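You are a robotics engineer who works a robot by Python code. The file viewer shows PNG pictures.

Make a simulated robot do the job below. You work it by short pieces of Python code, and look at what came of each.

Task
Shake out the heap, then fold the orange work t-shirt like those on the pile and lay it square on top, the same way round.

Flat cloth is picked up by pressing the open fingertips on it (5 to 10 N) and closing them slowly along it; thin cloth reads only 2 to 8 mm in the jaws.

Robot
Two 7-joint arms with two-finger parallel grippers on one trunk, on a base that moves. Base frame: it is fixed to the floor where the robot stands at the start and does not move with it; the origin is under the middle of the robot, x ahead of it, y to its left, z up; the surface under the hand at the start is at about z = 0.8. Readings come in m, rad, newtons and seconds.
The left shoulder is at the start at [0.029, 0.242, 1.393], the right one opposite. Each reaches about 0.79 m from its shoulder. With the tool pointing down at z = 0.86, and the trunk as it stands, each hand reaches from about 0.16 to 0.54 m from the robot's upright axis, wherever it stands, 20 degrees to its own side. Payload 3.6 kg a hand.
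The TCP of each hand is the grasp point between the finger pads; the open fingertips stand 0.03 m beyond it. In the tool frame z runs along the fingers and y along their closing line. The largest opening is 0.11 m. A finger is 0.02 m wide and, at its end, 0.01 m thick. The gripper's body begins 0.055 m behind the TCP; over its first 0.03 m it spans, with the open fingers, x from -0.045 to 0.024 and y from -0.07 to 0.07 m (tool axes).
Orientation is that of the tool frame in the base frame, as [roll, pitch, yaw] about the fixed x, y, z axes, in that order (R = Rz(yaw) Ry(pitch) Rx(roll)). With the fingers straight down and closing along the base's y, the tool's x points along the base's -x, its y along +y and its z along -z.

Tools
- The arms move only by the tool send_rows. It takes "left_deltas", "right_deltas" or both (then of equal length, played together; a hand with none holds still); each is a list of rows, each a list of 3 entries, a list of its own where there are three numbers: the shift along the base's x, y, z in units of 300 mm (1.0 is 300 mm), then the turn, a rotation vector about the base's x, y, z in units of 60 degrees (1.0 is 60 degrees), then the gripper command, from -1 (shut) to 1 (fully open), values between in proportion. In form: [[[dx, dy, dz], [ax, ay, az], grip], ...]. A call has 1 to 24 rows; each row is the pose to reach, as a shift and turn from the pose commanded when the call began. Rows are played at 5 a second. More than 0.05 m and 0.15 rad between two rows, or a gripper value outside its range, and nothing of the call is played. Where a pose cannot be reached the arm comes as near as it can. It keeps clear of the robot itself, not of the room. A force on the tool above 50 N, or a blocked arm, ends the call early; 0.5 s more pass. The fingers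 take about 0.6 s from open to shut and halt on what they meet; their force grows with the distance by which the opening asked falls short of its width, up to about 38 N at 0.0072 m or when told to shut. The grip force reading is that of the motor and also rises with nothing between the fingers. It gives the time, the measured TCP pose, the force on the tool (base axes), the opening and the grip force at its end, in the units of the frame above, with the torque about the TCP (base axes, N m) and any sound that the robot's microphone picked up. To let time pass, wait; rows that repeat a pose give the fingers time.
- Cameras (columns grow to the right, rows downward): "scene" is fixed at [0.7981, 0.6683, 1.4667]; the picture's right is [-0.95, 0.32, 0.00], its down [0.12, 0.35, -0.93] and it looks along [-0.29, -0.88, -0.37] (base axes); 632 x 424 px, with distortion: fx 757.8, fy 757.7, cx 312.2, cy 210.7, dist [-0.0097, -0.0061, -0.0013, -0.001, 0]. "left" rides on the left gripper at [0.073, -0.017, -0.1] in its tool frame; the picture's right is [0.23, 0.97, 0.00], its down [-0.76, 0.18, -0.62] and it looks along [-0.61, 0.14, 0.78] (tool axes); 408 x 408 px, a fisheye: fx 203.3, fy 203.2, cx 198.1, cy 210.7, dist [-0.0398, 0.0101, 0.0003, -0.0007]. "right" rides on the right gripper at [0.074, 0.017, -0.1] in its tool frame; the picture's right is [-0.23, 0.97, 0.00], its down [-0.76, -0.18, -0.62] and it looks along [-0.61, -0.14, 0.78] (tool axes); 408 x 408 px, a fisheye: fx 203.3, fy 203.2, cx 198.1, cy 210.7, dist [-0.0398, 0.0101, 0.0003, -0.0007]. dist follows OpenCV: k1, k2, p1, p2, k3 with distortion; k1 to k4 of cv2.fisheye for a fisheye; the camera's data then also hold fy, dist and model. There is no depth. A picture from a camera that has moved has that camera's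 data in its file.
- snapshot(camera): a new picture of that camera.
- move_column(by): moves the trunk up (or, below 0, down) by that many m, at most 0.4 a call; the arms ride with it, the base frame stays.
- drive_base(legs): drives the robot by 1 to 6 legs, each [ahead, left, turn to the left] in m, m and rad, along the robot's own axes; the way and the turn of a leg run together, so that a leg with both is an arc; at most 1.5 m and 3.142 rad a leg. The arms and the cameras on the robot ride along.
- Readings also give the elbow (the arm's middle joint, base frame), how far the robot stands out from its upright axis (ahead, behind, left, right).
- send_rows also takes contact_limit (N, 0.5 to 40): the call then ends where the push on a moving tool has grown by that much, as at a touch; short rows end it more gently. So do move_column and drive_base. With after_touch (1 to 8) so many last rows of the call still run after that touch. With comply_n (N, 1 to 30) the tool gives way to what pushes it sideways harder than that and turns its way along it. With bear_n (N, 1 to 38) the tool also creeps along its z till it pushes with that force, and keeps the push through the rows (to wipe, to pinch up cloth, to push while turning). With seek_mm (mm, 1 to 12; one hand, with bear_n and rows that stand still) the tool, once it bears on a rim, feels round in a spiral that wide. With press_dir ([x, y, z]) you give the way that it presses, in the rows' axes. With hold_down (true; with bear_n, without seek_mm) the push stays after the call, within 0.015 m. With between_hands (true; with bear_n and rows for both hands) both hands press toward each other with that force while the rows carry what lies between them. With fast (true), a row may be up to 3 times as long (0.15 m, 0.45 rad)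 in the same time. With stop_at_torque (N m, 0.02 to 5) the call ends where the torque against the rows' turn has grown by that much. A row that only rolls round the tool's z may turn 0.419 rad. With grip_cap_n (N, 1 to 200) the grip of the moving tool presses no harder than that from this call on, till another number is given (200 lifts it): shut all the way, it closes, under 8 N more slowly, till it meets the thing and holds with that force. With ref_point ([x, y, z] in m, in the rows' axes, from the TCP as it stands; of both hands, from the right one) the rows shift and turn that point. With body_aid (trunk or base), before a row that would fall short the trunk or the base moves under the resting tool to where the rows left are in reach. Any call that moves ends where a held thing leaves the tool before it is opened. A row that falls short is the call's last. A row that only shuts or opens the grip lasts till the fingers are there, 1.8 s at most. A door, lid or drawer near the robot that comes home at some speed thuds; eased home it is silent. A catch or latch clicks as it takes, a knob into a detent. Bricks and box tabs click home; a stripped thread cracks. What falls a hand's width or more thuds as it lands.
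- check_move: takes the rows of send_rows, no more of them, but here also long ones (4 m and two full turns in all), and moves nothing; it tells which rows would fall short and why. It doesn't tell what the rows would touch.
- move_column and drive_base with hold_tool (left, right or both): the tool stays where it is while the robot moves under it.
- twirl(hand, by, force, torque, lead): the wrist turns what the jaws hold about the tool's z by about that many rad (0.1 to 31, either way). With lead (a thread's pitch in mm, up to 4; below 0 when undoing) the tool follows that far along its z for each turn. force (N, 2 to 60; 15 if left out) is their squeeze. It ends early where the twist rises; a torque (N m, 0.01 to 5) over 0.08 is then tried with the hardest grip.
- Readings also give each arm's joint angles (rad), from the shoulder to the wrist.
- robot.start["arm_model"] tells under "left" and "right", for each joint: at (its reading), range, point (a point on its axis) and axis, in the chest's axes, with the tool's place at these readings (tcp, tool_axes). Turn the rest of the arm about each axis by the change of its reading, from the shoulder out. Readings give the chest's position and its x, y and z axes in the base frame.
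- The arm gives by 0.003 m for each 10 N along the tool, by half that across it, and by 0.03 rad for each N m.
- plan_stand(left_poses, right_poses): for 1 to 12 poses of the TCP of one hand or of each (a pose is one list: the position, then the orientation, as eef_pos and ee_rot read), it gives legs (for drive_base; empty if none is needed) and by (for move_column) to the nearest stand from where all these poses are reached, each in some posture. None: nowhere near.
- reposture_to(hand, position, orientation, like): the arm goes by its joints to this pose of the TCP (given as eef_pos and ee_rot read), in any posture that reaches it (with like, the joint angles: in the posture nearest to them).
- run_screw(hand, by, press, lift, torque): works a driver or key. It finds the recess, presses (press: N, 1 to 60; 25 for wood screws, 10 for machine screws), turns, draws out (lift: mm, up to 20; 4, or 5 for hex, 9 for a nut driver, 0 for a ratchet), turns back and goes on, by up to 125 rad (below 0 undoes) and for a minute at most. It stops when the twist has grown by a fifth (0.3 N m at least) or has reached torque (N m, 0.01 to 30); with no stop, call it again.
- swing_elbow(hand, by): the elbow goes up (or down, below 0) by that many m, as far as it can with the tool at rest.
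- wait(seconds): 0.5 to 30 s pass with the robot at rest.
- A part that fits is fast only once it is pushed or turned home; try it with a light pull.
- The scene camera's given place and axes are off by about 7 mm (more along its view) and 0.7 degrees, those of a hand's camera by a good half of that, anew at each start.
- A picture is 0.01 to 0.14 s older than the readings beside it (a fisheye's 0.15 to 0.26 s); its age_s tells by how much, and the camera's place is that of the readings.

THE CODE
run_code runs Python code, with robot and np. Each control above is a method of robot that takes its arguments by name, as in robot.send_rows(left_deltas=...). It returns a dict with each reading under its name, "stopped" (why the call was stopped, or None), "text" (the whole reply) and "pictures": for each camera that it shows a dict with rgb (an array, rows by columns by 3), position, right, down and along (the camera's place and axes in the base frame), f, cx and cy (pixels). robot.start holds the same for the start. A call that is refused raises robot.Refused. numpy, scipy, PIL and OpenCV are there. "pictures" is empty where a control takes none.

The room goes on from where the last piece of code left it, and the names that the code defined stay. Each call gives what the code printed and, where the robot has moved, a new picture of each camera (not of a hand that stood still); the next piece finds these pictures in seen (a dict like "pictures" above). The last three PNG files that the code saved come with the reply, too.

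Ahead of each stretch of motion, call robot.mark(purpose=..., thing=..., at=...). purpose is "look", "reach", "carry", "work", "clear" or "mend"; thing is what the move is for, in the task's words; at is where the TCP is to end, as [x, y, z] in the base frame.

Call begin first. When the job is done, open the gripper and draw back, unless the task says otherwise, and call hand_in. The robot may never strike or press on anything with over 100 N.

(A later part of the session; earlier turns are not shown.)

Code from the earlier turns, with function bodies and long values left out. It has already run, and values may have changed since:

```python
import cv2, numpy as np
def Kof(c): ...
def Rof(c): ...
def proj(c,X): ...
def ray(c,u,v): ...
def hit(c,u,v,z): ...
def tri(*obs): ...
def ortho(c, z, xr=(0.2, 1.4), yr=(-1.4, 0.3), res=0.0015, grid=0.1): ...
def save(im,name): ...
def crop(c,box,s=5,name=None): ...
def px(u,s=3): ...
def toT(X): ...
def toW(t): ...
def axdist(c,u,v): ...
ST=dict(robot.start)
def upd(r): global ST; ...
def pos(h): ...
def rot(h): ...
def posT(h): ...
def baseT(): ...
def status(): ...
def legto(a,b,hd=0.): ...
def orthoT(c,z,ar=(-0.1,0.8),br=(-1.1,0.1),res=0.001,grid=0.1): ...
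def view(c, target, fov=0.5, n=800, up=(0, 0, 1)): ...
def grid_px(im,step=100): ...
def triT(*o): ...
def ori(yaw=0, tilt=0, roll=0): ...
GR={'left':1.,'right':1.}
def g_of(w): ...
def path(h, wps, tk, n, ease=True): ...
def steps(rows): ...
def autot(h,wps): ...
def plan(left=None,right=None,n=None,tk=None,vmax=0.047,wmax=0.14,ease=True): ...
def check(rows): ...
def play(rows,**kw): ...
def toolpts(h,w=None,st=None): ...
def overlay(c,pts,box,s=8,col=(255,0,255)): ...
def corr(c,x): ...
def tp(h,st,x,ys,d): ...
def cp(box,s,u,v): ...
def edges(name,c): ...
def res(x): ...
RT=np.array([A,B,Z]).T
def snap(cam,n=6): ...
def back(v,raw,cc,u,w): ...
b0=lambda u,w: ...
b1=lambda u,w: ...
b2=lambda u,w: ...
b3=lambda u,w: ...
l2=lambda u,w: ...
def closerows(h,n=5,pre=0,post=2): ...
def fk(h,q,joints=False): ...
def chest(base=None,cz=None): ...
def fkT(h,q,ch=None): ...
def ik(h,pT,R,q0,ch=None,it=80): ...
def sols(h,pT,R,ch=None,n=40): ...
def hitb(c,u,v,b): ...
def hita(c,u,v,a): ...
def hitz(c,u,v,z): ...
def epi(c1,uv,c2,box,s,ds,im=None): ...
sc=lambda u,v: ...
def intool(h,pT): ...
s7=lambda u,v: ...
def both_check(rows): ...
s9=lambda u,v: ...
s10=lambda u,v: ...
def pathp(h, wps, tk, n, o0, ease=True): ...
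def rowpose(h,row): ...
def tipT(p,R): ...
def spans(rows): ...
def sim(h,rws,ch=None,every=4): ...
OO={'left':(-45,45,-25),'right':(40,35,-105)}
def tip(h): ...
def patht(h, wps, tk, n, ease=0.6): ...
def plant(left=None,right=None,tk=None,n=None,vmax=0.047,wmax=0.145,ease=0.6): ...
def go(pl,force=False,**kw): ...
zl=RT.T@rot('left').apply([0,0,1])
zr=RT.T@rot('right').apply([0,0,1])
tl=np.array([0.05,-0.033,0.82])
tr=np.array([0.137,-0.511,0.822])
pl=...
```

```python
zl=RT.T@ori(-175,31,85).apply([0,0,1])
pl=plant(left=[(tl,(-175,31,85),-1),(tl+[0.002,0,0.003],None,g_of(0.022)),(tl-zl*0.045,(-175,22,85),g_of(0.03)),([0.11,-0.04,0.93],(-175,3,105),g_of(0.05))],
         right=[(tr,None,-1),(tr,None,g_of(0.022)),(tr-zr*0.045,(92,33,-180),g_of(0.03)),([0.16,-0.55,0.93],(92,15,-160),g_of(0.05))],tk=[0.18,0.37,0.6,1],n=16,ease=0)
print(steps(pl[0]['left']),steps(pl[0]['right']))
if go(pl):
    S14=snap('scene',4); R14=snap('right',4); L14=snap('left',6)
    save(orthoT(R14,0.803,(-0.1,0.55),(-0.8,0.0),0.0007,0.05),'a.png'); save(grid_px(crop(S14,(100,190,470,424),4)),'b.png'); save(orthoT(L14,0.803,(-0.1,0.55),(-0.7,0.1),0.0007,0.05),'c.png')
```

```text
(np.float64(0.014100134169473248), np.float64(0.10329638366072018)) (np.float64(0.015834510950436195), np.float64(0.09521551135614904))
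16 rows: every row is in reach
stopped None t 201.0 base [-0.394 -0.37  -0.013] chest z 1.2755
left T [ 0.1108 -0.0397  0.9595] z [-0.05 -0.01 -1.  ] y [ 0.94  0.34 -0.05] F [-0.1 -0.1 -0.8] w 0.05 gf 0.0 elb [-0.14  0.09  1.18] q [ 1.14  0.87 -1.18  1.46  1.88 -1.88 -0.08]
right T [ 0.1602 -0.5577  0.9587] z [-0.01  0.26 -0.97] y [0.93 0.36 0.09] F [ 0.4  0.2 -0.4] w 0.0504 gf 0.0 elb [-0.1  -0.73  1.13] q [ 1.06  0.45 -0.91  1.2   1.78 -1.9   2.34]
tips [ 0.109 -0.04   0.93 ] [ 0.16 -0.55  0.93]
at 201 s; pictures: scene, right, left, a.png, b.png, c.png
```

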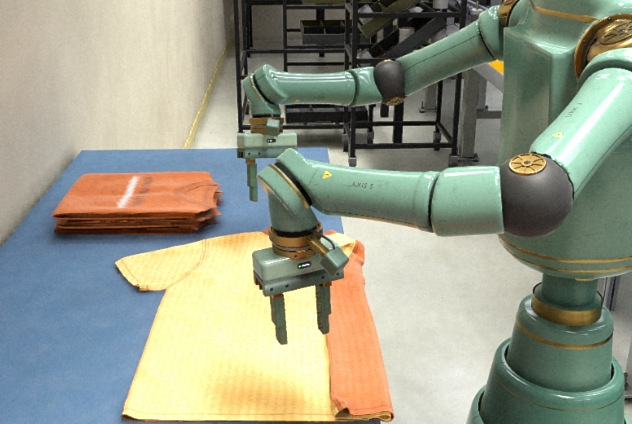

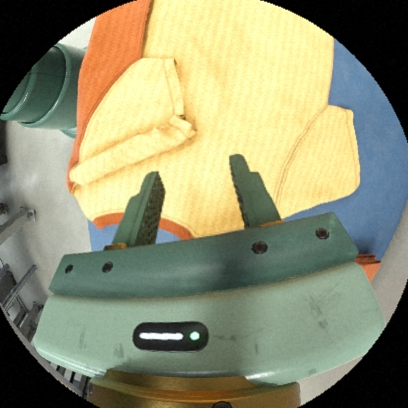

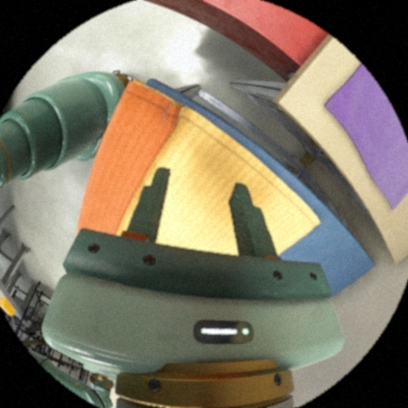

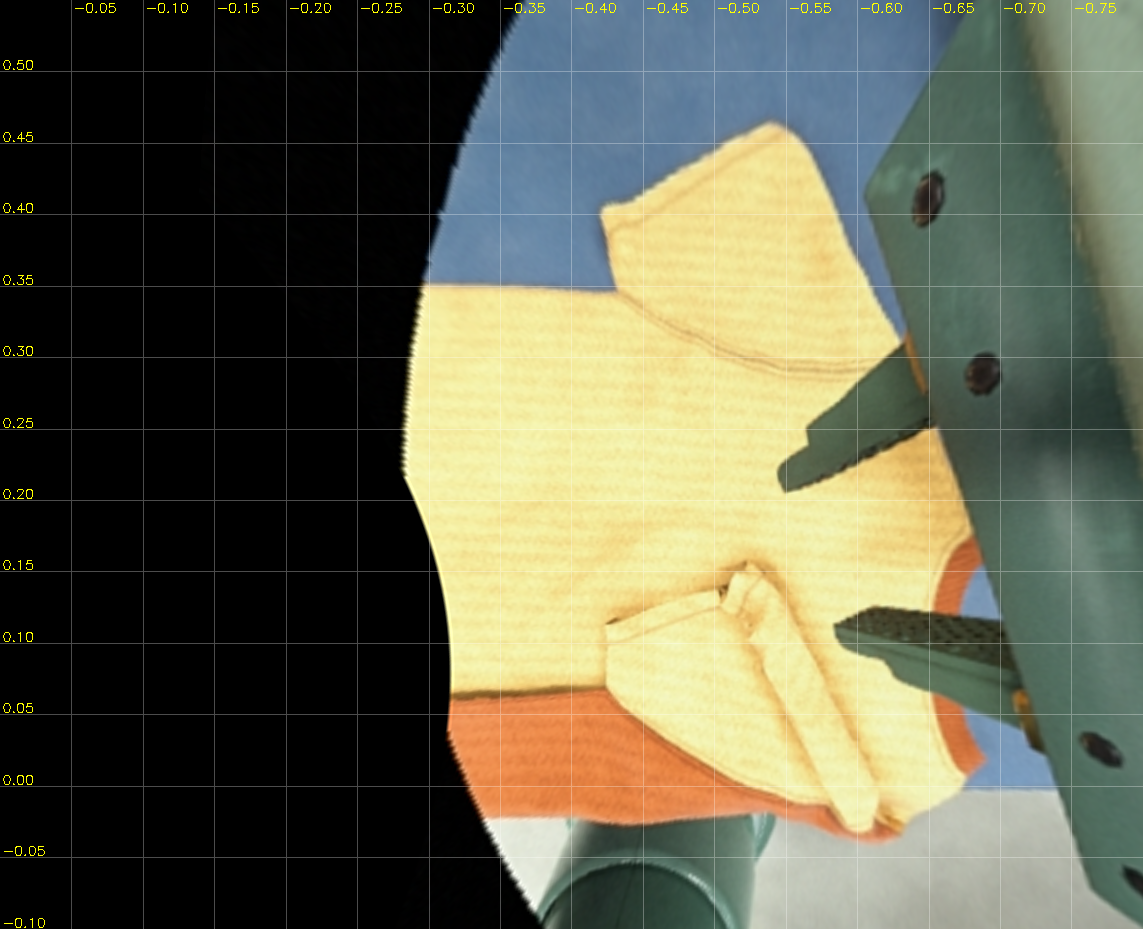

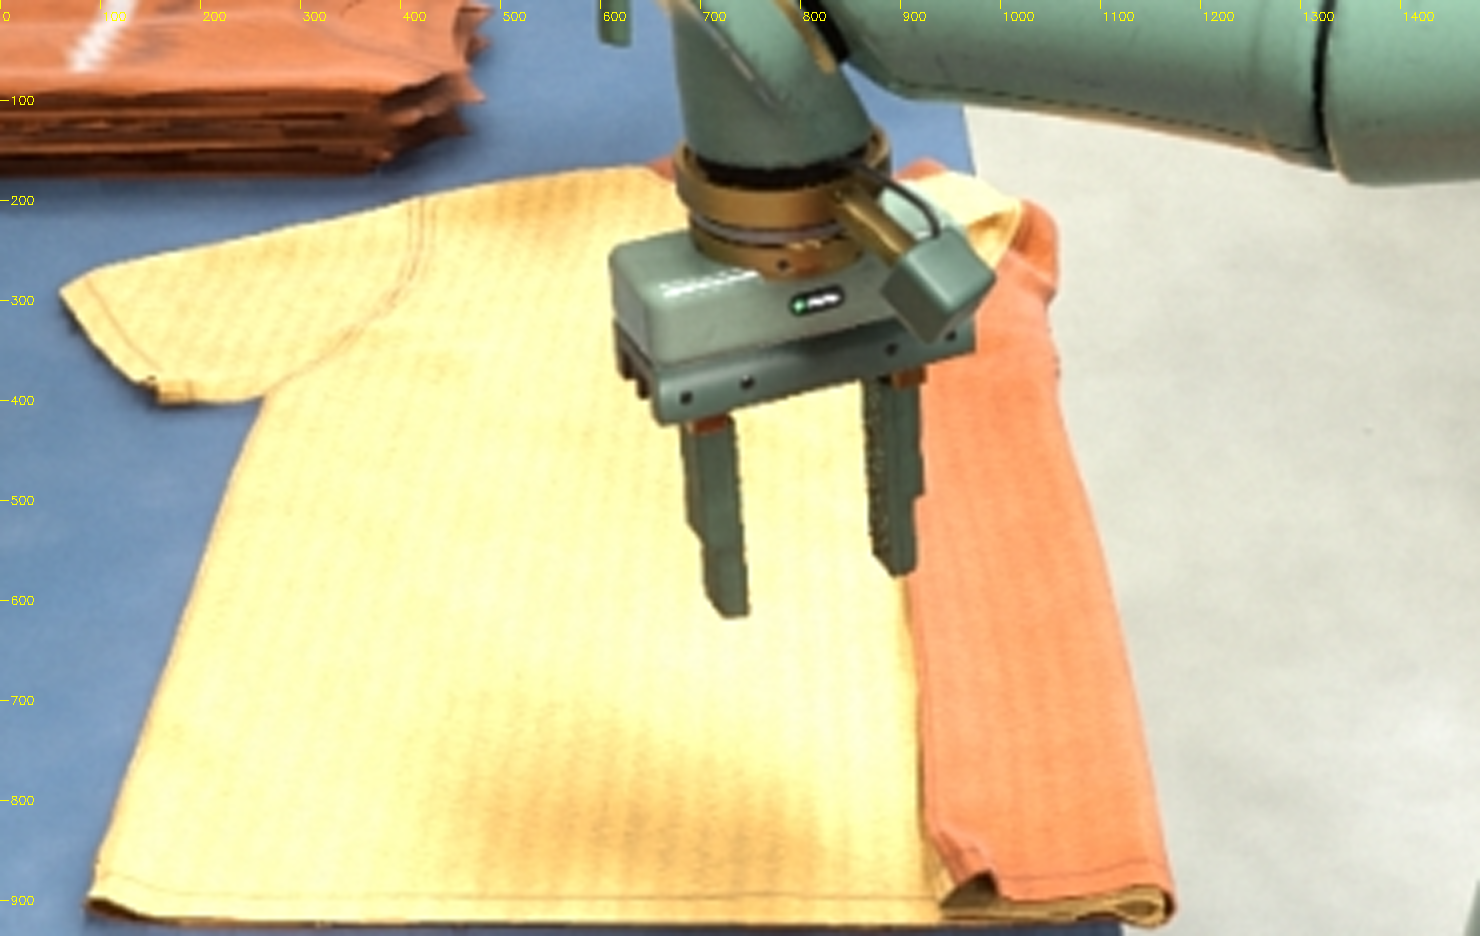

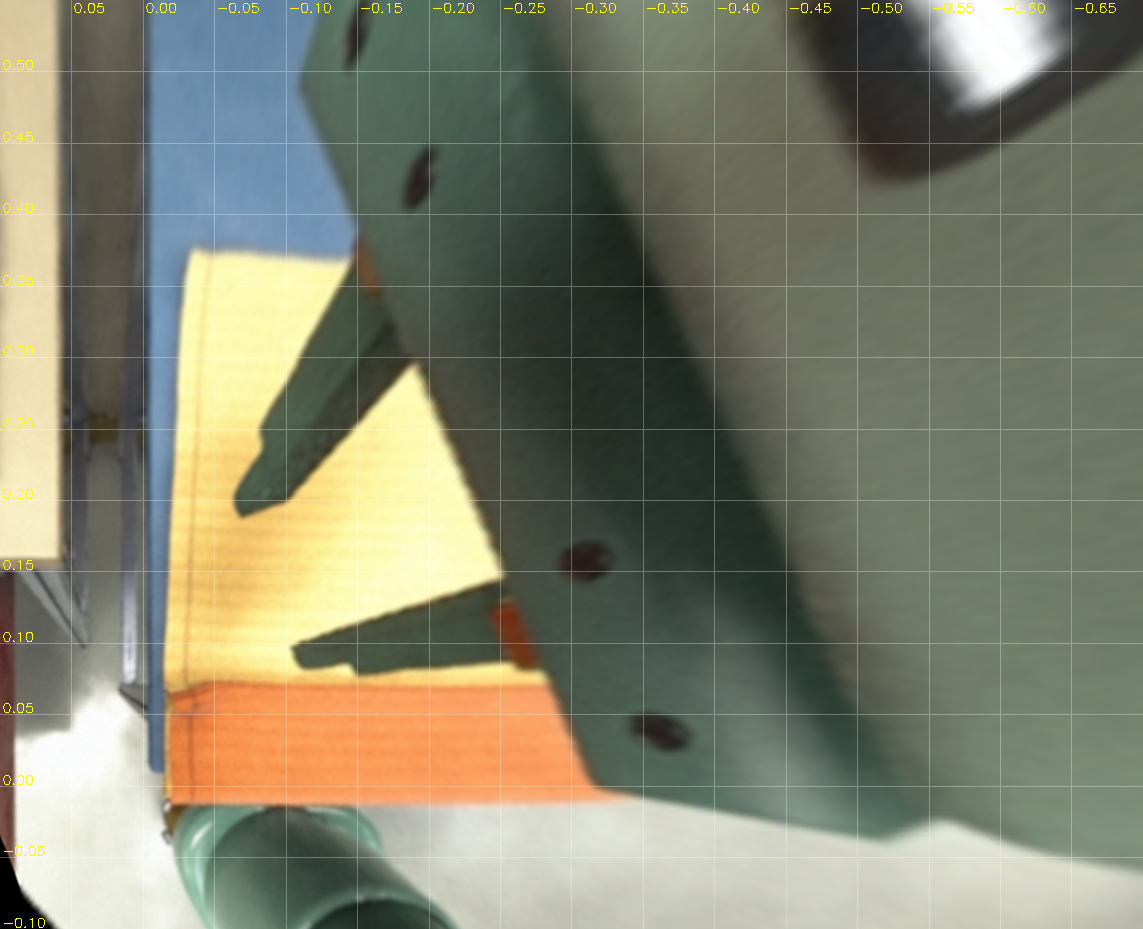

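```python
ch=chest(base=np.array([-0.21,-0.37,-0.01]),cz=1.2755)
for h,p,o in[('right',[0.44,-0.53,0.80],(28,32,0)),('left',[0.355,-0.062,0.80],(0,0,-90)),('right',[0.059,-0.5,0.83],(80,30,15)),('left',[0.209,-0.057,0.821],(0,35,-90))]:
    R=ori(*o); q,e=ik(h,np.array(p)-RT.T@R.apply([0,0,0.03]),R,ST[h+'_joint angles'],ch); print(' ',h,q.round(2),round(e,4),fkT(h,q,ch)[2][3].round(2))
robot.mark(purpose='reach',thing='t-shirt (far cuff and hem corner)',at=toW([0.425,-0.537,0.825]).tolist())
upd(robot.drive_base(legs=[legto(-0.21,-0.37,baseT()[2])])); status(); print(tip('left'),tip('right'))
S15=snap('scene',4); R15=snap('right',5); L15=snap('left',6)
save(orthoT(R15,0.80,(0.15,0.55),(-0.75,-0.3),0.0005,0.02),'a.png'); save(orthoT(L15,0.80,(0.15,0.5),(-0.25,0.1),0.0004,0.02),'b.png')
```

```text
right [ 0.97  0.14 -0.99  0.47  1.27 -0.79 -0.13] 0.0001 [ 0.08 -0.63  1.1 ]
  left [ 1.05  0.33 -1.13  0.49  1.53 -1.46 -1.02] 0.0002 [ 0.09 -0.05  1.13]
  right [ 0.24  0.9  -0.96  2.14  1.21 -1.17 -0.4 ] 0.0001 [-0.12 -0.84  1.07]
  left [ 0.48  1.09 -1.19  1.95  0.51 -1.03 -0.05] 0.0 [-0.09  0.13  1.13]
stopped None t 203.7 base [-0.21  -0.373 -0.016] chest z 1.2755
left T [ 0.2966 -0.0401  0.9589] z [-0.05 -0.01 -1.  ] y [ 0.94  0.34 -0.05] F [ 0.2 -0.1 -0.6] w 0.05 gf 0.1 elb [0.04 0.09 1.17] q [ 1.14  0.87 -1.18  1.45  1.89 -1.89 -0.08]
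right T [ 0.3449 -0.558   0.958 ] z [-0.01  0.26 -0.97] y [0.93 0.36 0.09] F [ 0.7  0.6 -0.1] w 0.0504 gf 0.1 elb [ 0.08 -0.73  1.13] q [ 1.06  0.45 -0.91  1.2   1.78 -1.9   2.34]
[ 0.29503061 -0.0403156   0.9289396 ] [ 0.34451866 -0.55022766  0.92903924]
at 204 s; pictures: scene, right, left, a.png, b.png
```

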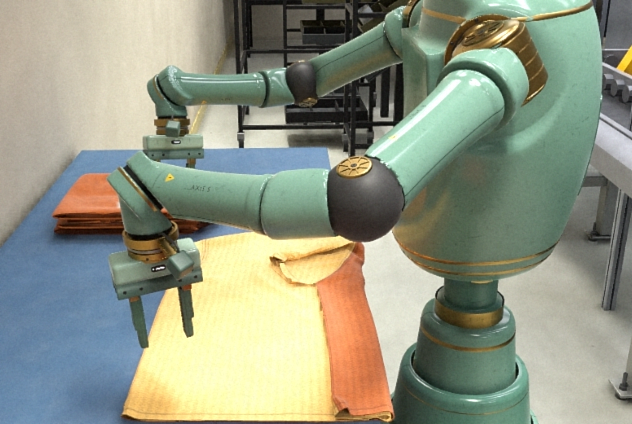

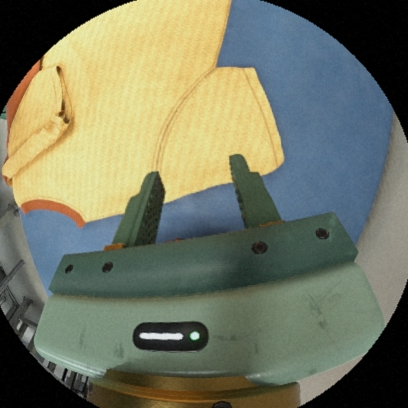

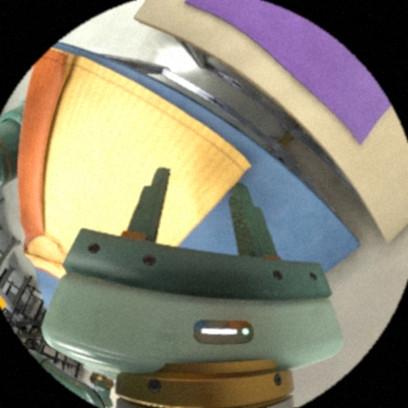

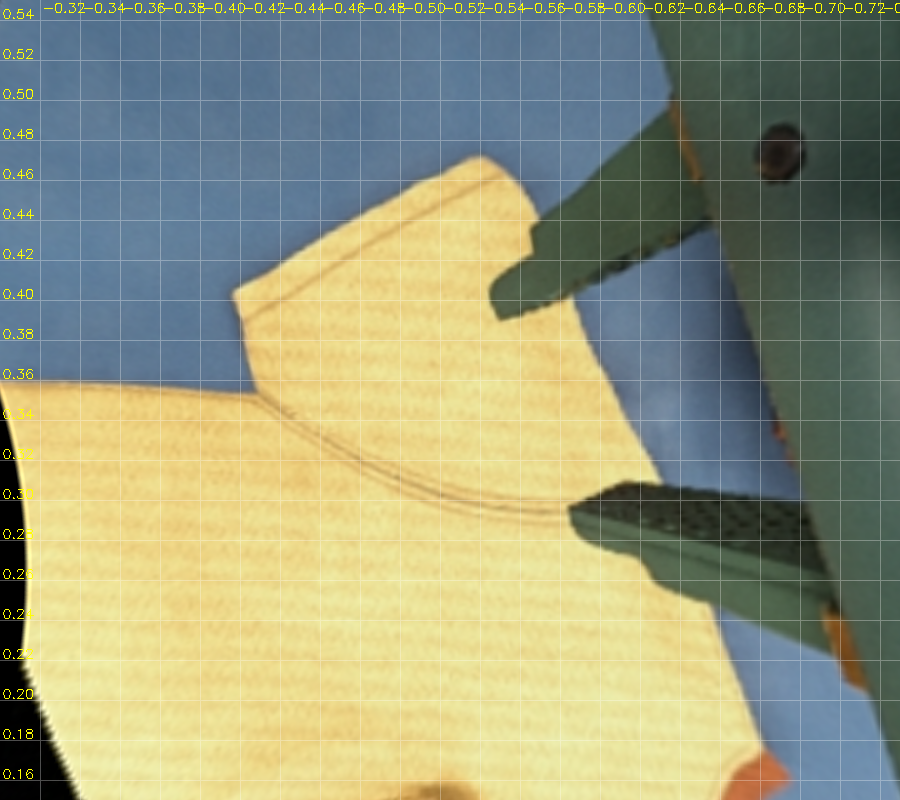

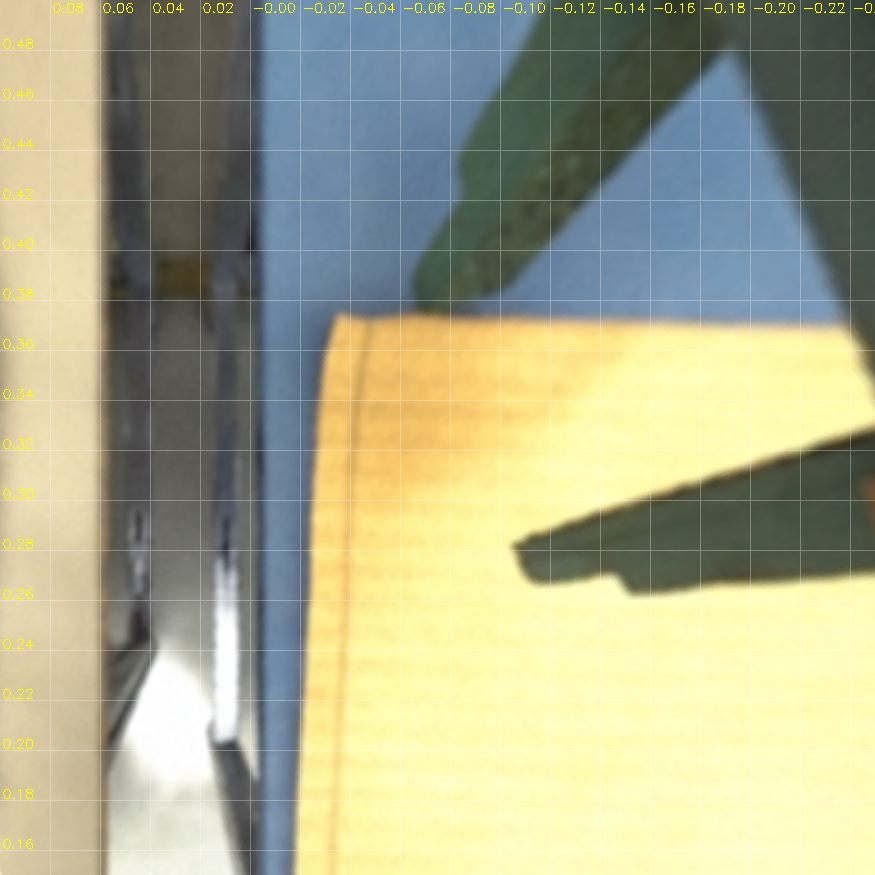

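```python
OO['right']=(92,15,-160); OO['left']=(-175,3,105)
pl=plant(right=[([0.40,-0.555,0.885],(40,26,-25),g_of(0.042)),([0.428,-0.556,0.812],(27,32,0),g_of(0.04))],
         left=[([0.35,-0.055,0.875],(-175,2,88),g_of(0.044)),([0.356,-0.058,0.807],(-178,2,86),g_of(0.042))],tk=[0.7,1],ease=0.6)
if go(pl):
    R15=snap('right',4); L15=snap('left',5)
    save(np.hstack([crop(R15,(110,90,290,250),5),crop(L15,(110,90,290,250),5)]),'a.png')
```

```text
19 rows: every row is in reach
stopped None t 208.3 base [-0.21  -0.373 -0.018] chest z 1.2757
left T [ 0.3556 -0.0581  0.8375] z [-0.03 -0.   -1.  ] y [ 1.   -0.03 -0.03] F [-0.1 -0.3 -0.3] w 0.041 gf 0.1 elb [ 0.09 -0.02  1.12] q [ 1.06  0.47 -1.14  0.75  1.58 -1.57 -0.9 ]
right T [ 0.4125 -0.5636  0.838 ] z [ 0.47  0.24 -0.85] y [-0.46  0.89  0.  ] F [0.5 0.2 0. ] w 0.0414 gf 0.0 elb [ 0.06 -0.7   1.07] q [ 0.85  0.33 -0.86  0.95  1.08 -0.99  0.16]
tips [ 0.355 -0.058  0.808] [ 0.426 -0.556  0.812]
at 208 s; pictures: scene, right, left, a.png
```

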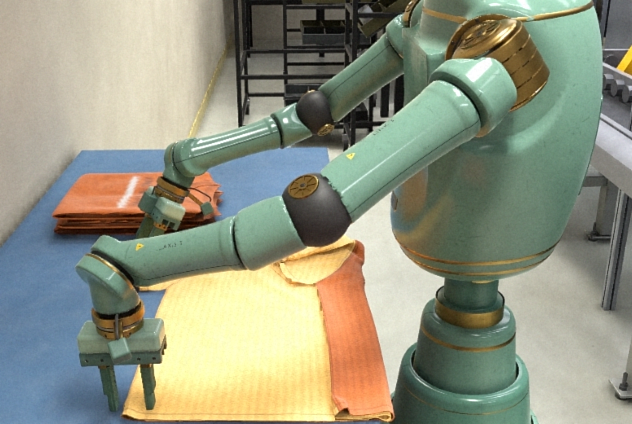

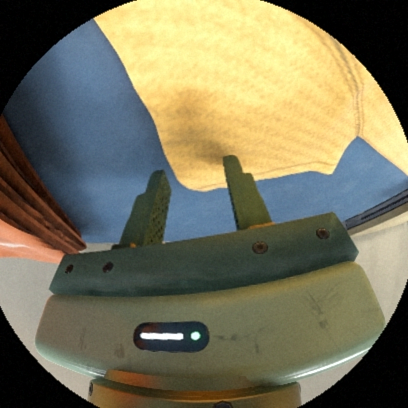

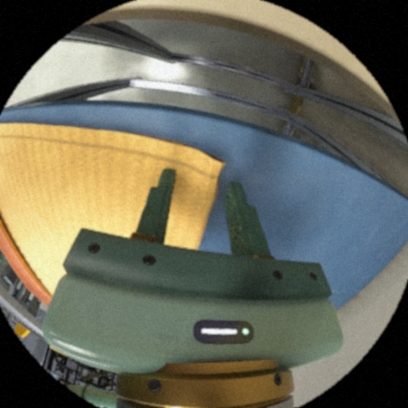

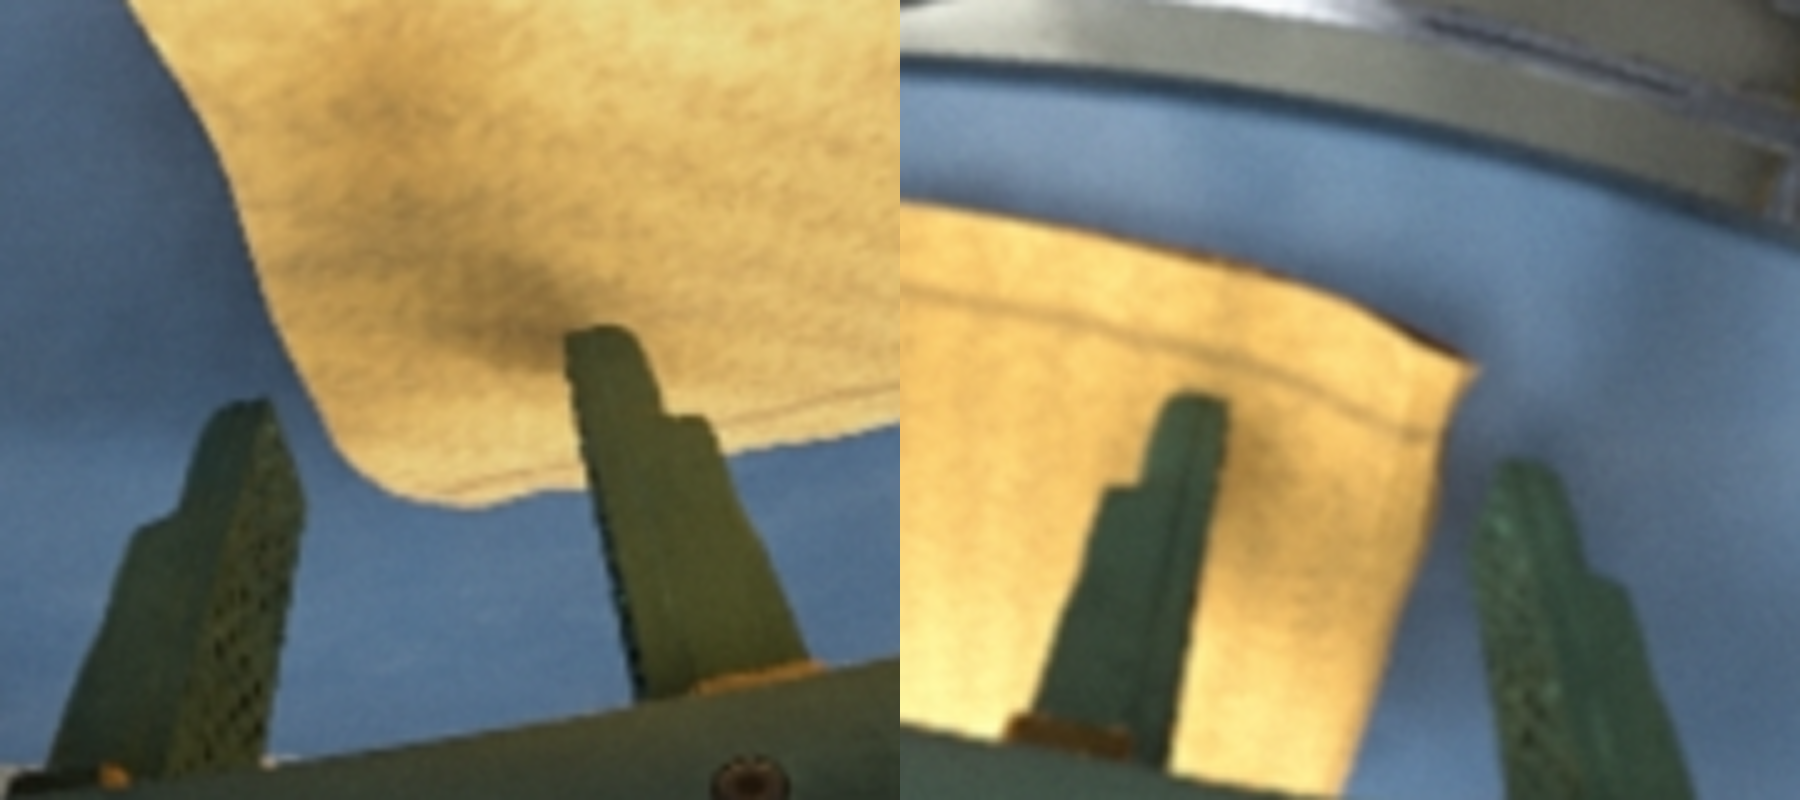

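```python
def pinchrows(h,shiftT,n=5,pre=3,post=2):
    g0=GR[h]; out=[]
    for f in [0]*pre+list(np.arange(1,n+1)/n)+[1]*post:
        out.append([(RT@np.array(shiftT,float)*f/0.3).tolist(),[0,0,0],float(g0+(-1-g0)*f)])
    return out
rows={'left':pinchrows('left',[-0.016,0,0]),'right':pinchrows('right',[-0.007,0.014,0])}
play(rows,bear_n=6,press_dir=[0,0,-1]); status(); print(tip('left'),tip('right'))
R15=snap('right',4); L15=snap('left',5)
save(np.hstack([crop(R15,(110,90,290,250),5),crop(L15,(110,90,290,250),5)]),'a.png')
```

```text
stopped None t 210.6 base [-0.21  -0.373 -0.018] chest z 1.2756
left T [ 0.3399 -0.0585  0.8358] z [-0.03  0.   -1.  ] y [ 1.   -0.04 -0.03] F [ 0.9 -0.6  4.3] w 0.0025 gf 33.6 elb [0.08 0.   1.12] q [ 1.02  0.53 -1.14  0.89  1.58 -1.58 -0.82]
right T [ 0.4051 -0.5502  0.83  ] z [ 0.48  0.24 -0.84] y [-0.45  0.89  0.  ] F [ 0.5 -1.3  7.1] w 0.0029 gf 35.6 elb [ 0.05 -0.69  1.06] q [ 0.83  0.32 -0.87  0.96  1.04 -0.96  0.19]
[ 0.33892679 -0.05838181  0.80581503] [ 0.41940946 -0.5429043   0.80466237]
at 211 s; pictures: scene, right, left, a.png
```

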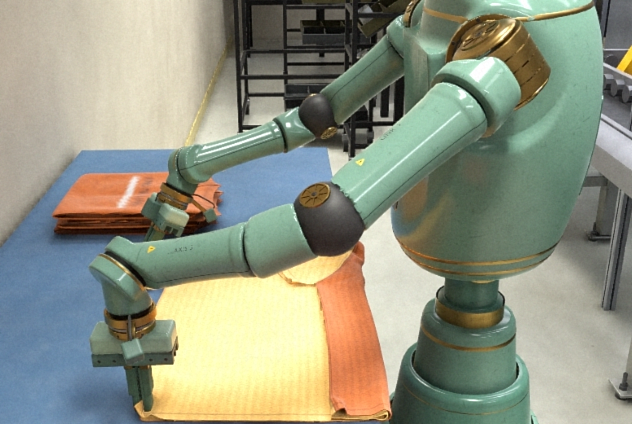

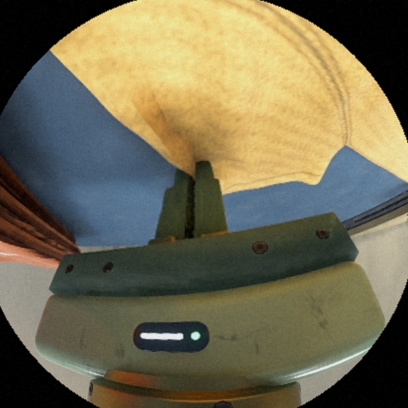

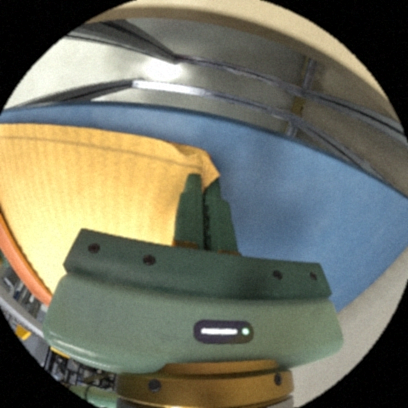

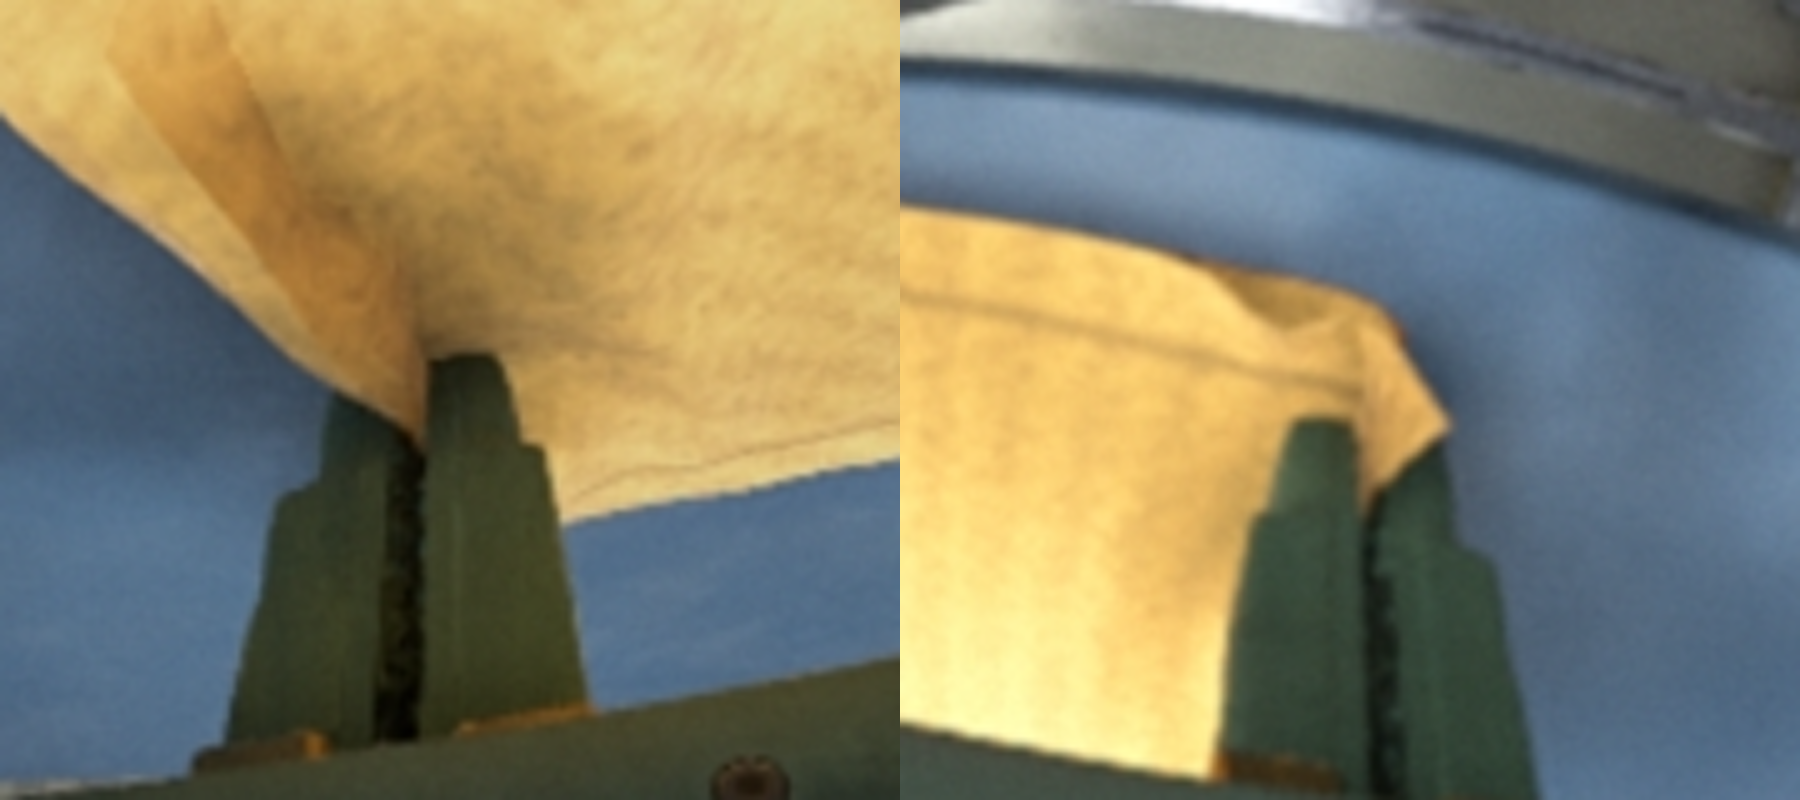

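```python
OO['left']=(2,-2,-94)
pl=plant(right=[([0.36,-0.541,0.90],(40,35,0),None),([0.262,-0.537,0.953],(62,38,3),None),([0.165,-0.533,0.90],(78,36,12),None),([0.081,-0.53,0.832],(85,35,22),None)],
         left=[([0.312,-0.057,0.848],(0,5,-92),None),([0.27,-0.056,0.870],(0,16,-92),None),([0.237,-0.055,0.852],(0,28,-92),None),([0.205,-0.054,0.826],(0,38,-92),None)],tk=[0.25,0.5,0.75,1],n=18,ease=0.6)
print(spans(pl[0]),steps(pl[0]['right']))
robot.mark(purpose='work',thing='t-shirt (fold the far side)',at=toW([0.08,-0.547,0.857]).tolist())
if go(pl):
    S16=snap('scene',4); R16=snap('right',4); L16=snap('left',6)
    save(orthoT(S16,0.806,(-0.1,0.45),(-0.8,0.05),0.0007,0.05),'a.png'); save(grid_px(crop(S16,(150,190,450,424),4)),'b.png'); save(np.hstack([crop(R16,(0,0,408,260),2),crop(L16,(0,0,408,260),2)]),'c.png')
```

```text
[0.491 0.49  0.49  0.489 0.489 0.489 0.489 0.488 0.488 0.487 0.486 0.486
 0.486 0.487 0.488 0.489 0.49  0.492] (np.float64(0.029204224215409063), np.float64(0.12205211747055228))
18 rows: every row is in reach
stopped None t 215.3 base [-0.21  -0.373 -0.018] chest z 1.2758
left T [ 0.1864 -0.0529  0.8458] z [ 0.62 -0.01 -0.79] y [ 0.79 -0.03  0.62] F [ 0.4 -0.7 -0.6] w 0.0025 gf 32.9 elb [-0.1   0.14  1.13] q [ 0.37  1.14 -1.1   2.02  0.35 -1.    0.  ]
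right T [ 0.0808 -0.5467  0.8535] z [ 0.05  0.56 -0.83] y [-0.95 -0.23 -0.21] F [0.4 0.7 0. ] w 0.0029 gf 35.3 elb [-0.11 -0.86  1.09] q [ 0.28  0.99 -0.92  2.07  1.41 -1.03 -0.85]
tips [ 0.205 -0.053  0.822] [ 0.082 -0.53   0.829]
at 215 s; pictures: scene, right, left, a.png, b.png, c.png
```

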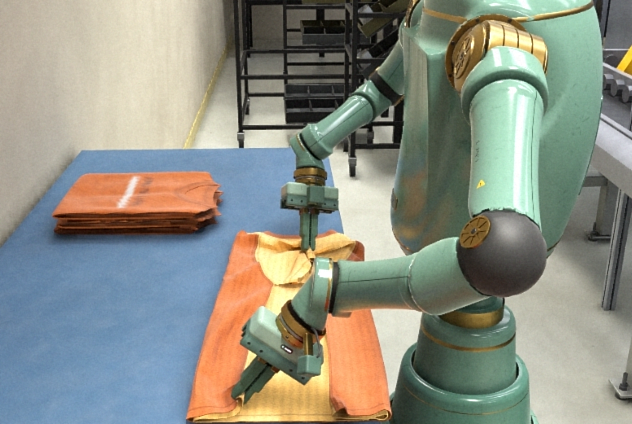

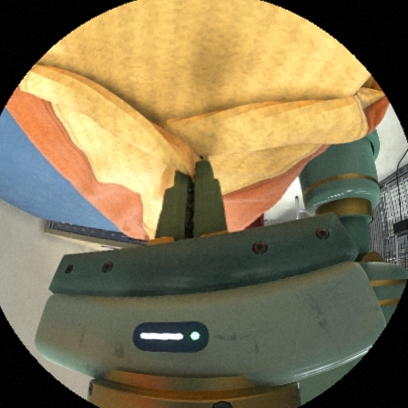

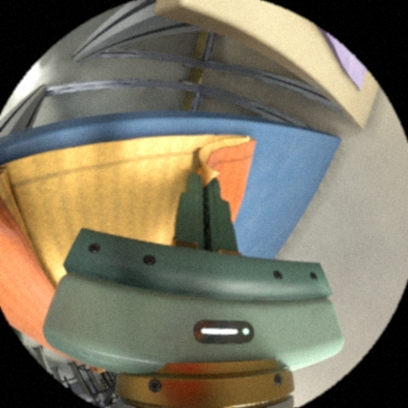

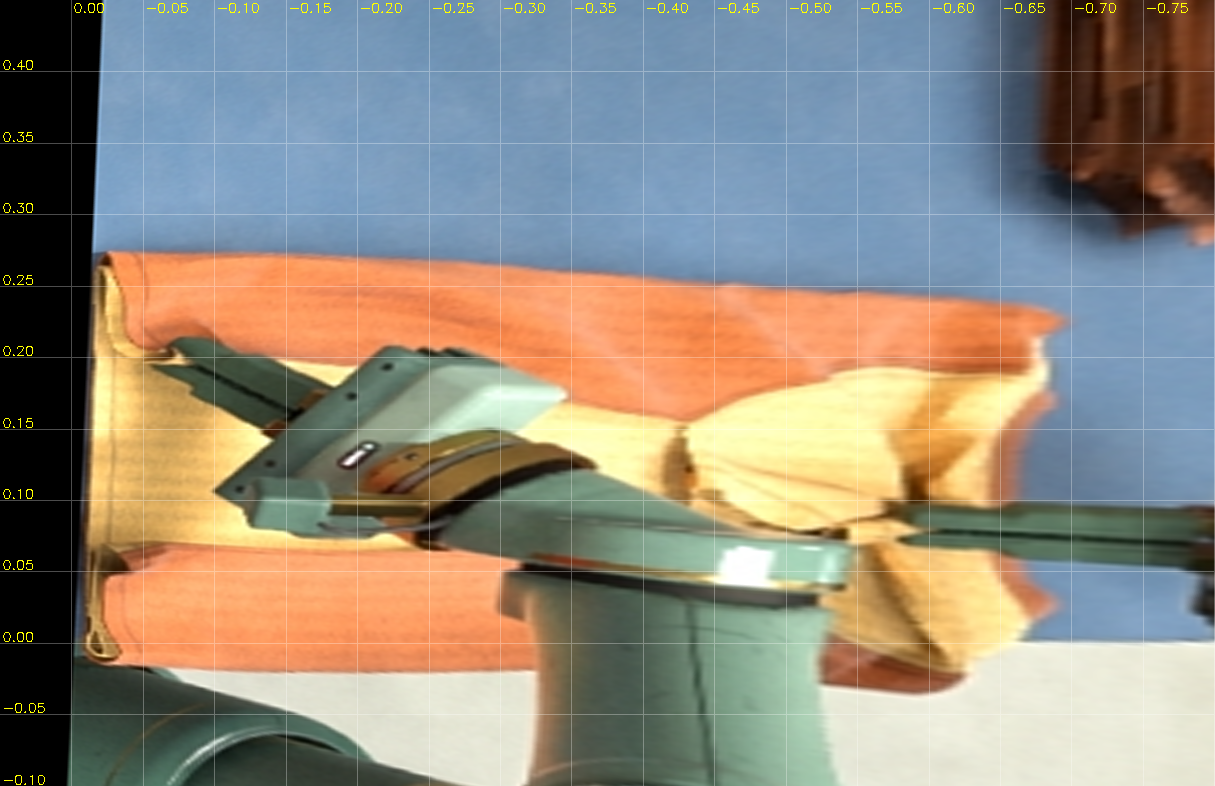

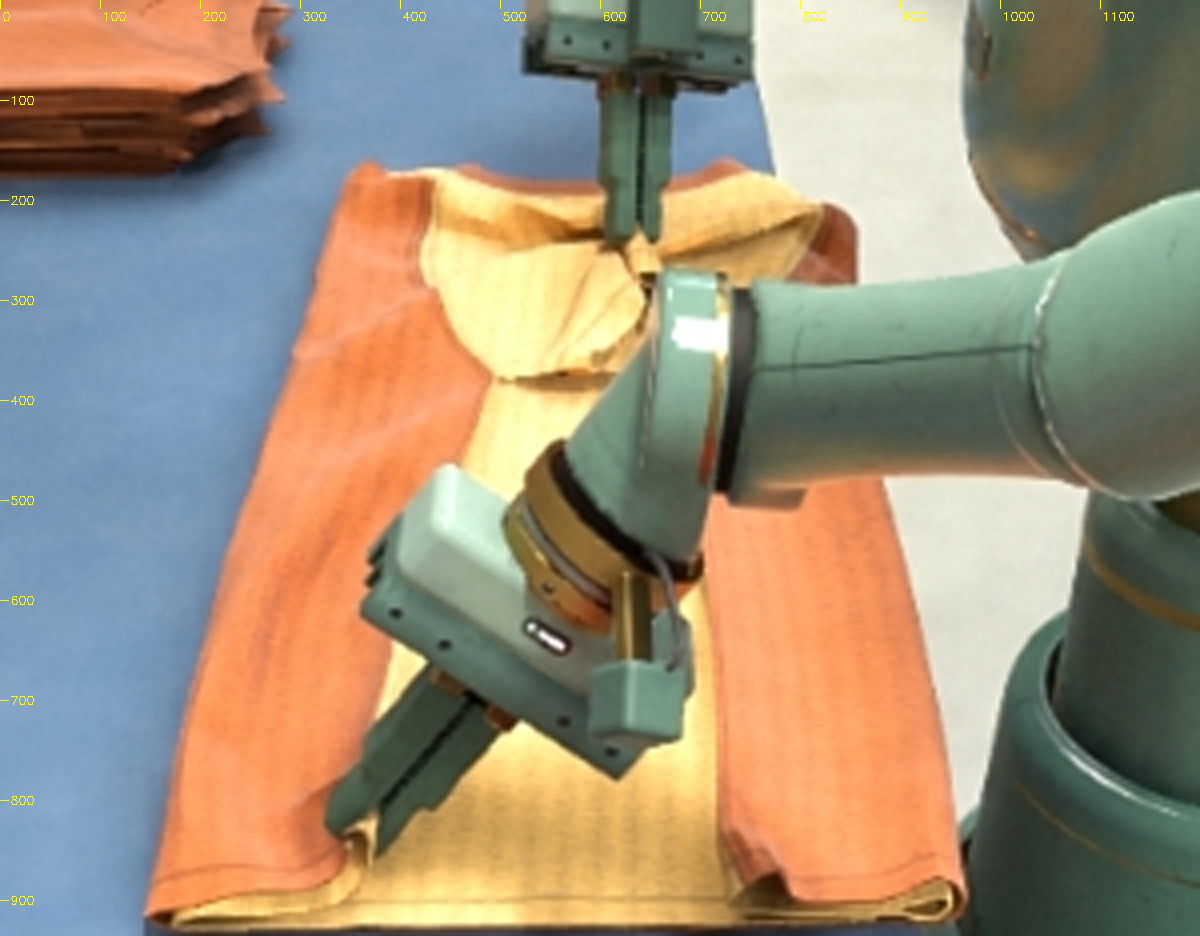

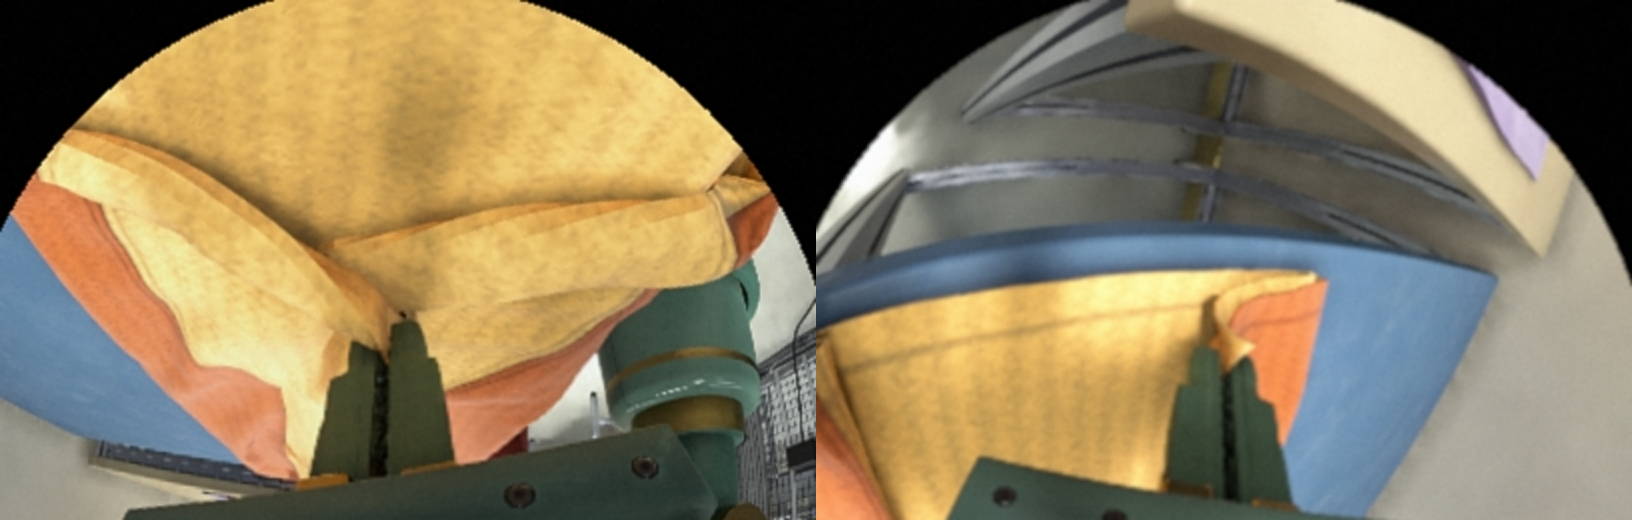

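```python
zl=RT.T@rot('left').apply([0,0,1]); zr=RT.T@rot('right').apply([0,0,1])
tl=np.array([0.18,-0.052,0.824]); tr=np.array([0.074,-0.53,0.831])
pl=plant(left=[(tl,None,-1),(tl+[-0.002,0,0.003],None,g_of(0.022)),(tl-zl*0.05,(0,34,-90),g_of(0.03)),([0.12,-0.09,0.95],(-10,20,-60),g_of(0.05))],
         right=[(tr,None,-1),(tr+[0,0,0.002],None,g_of(0.022)),(tr-zr*0.05,None,g_of(0.03)),([0.12,-0.64,0.95],(85,20,0),g_of(0.05))],tk=[0.18,0.37,0.6,1],n=16,ease=0)
print(steps(pl[0]['left']),steps(pl[0]['right']))
robot.mark(purpose='clear',thing='t-shirt',at=toW([0.12,-0.65,0.978]).tolist())
if go(pl):
    S16=snap('scene',4); R16=snap('right',5); L16=snap('left',6)
    save(orthoT(R16,0.806,(-0.1,0.35),(-0.8,-0.1),0.0006,0.05),'a.png'); save(grid_px(crop(S16,(150,190,450,424),4)),'b.png'); save(orthoT(L16,0.806,(-0.1,0.35),(-0.6,0.1),0.0006,0.05),'c.png')
```

```text
(np.float64(0.018550277170736245), np.float64(0.097450002657669)) (np.float64(0.023094761565578624), np.float64(0.11499561538783819))
16 rows: every row is in reach
stopped None t 219.5 base [-0.21  -0.373 -0.018] chest z 1.2758
left T [ 0.1106 -0.0888  0.9785] z [ 0.34 -0.06 -0.94] y [0.89 0.35 0.29] F [ 0.2 -0.6 -0.5] w 0.05 gf 0.1 elb [-0.1   0.17  1.2 ] q [ 0.52  1.36 -0.92  2.51  1.22 -1.5   0.39]
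right T [ 0.1187 -0.6509  0.9784] z [ 0.03  0.35 -0.94] y [-1.    0.09  0.  ] F [-0.1  0.3  0.1] w 0.0497 gf 0.1 elb [-0.1  -0.91  1.19] q [ 0.59  1.29 -0.82  2.22  1.84 -1.44 -0.3 ]
tips [ 0.121 -0.091  0.95 ] [ 0.12 -0.64  0.95]
at 220 s; pictures: scene, right, left, a.png, b.png, c.png
```

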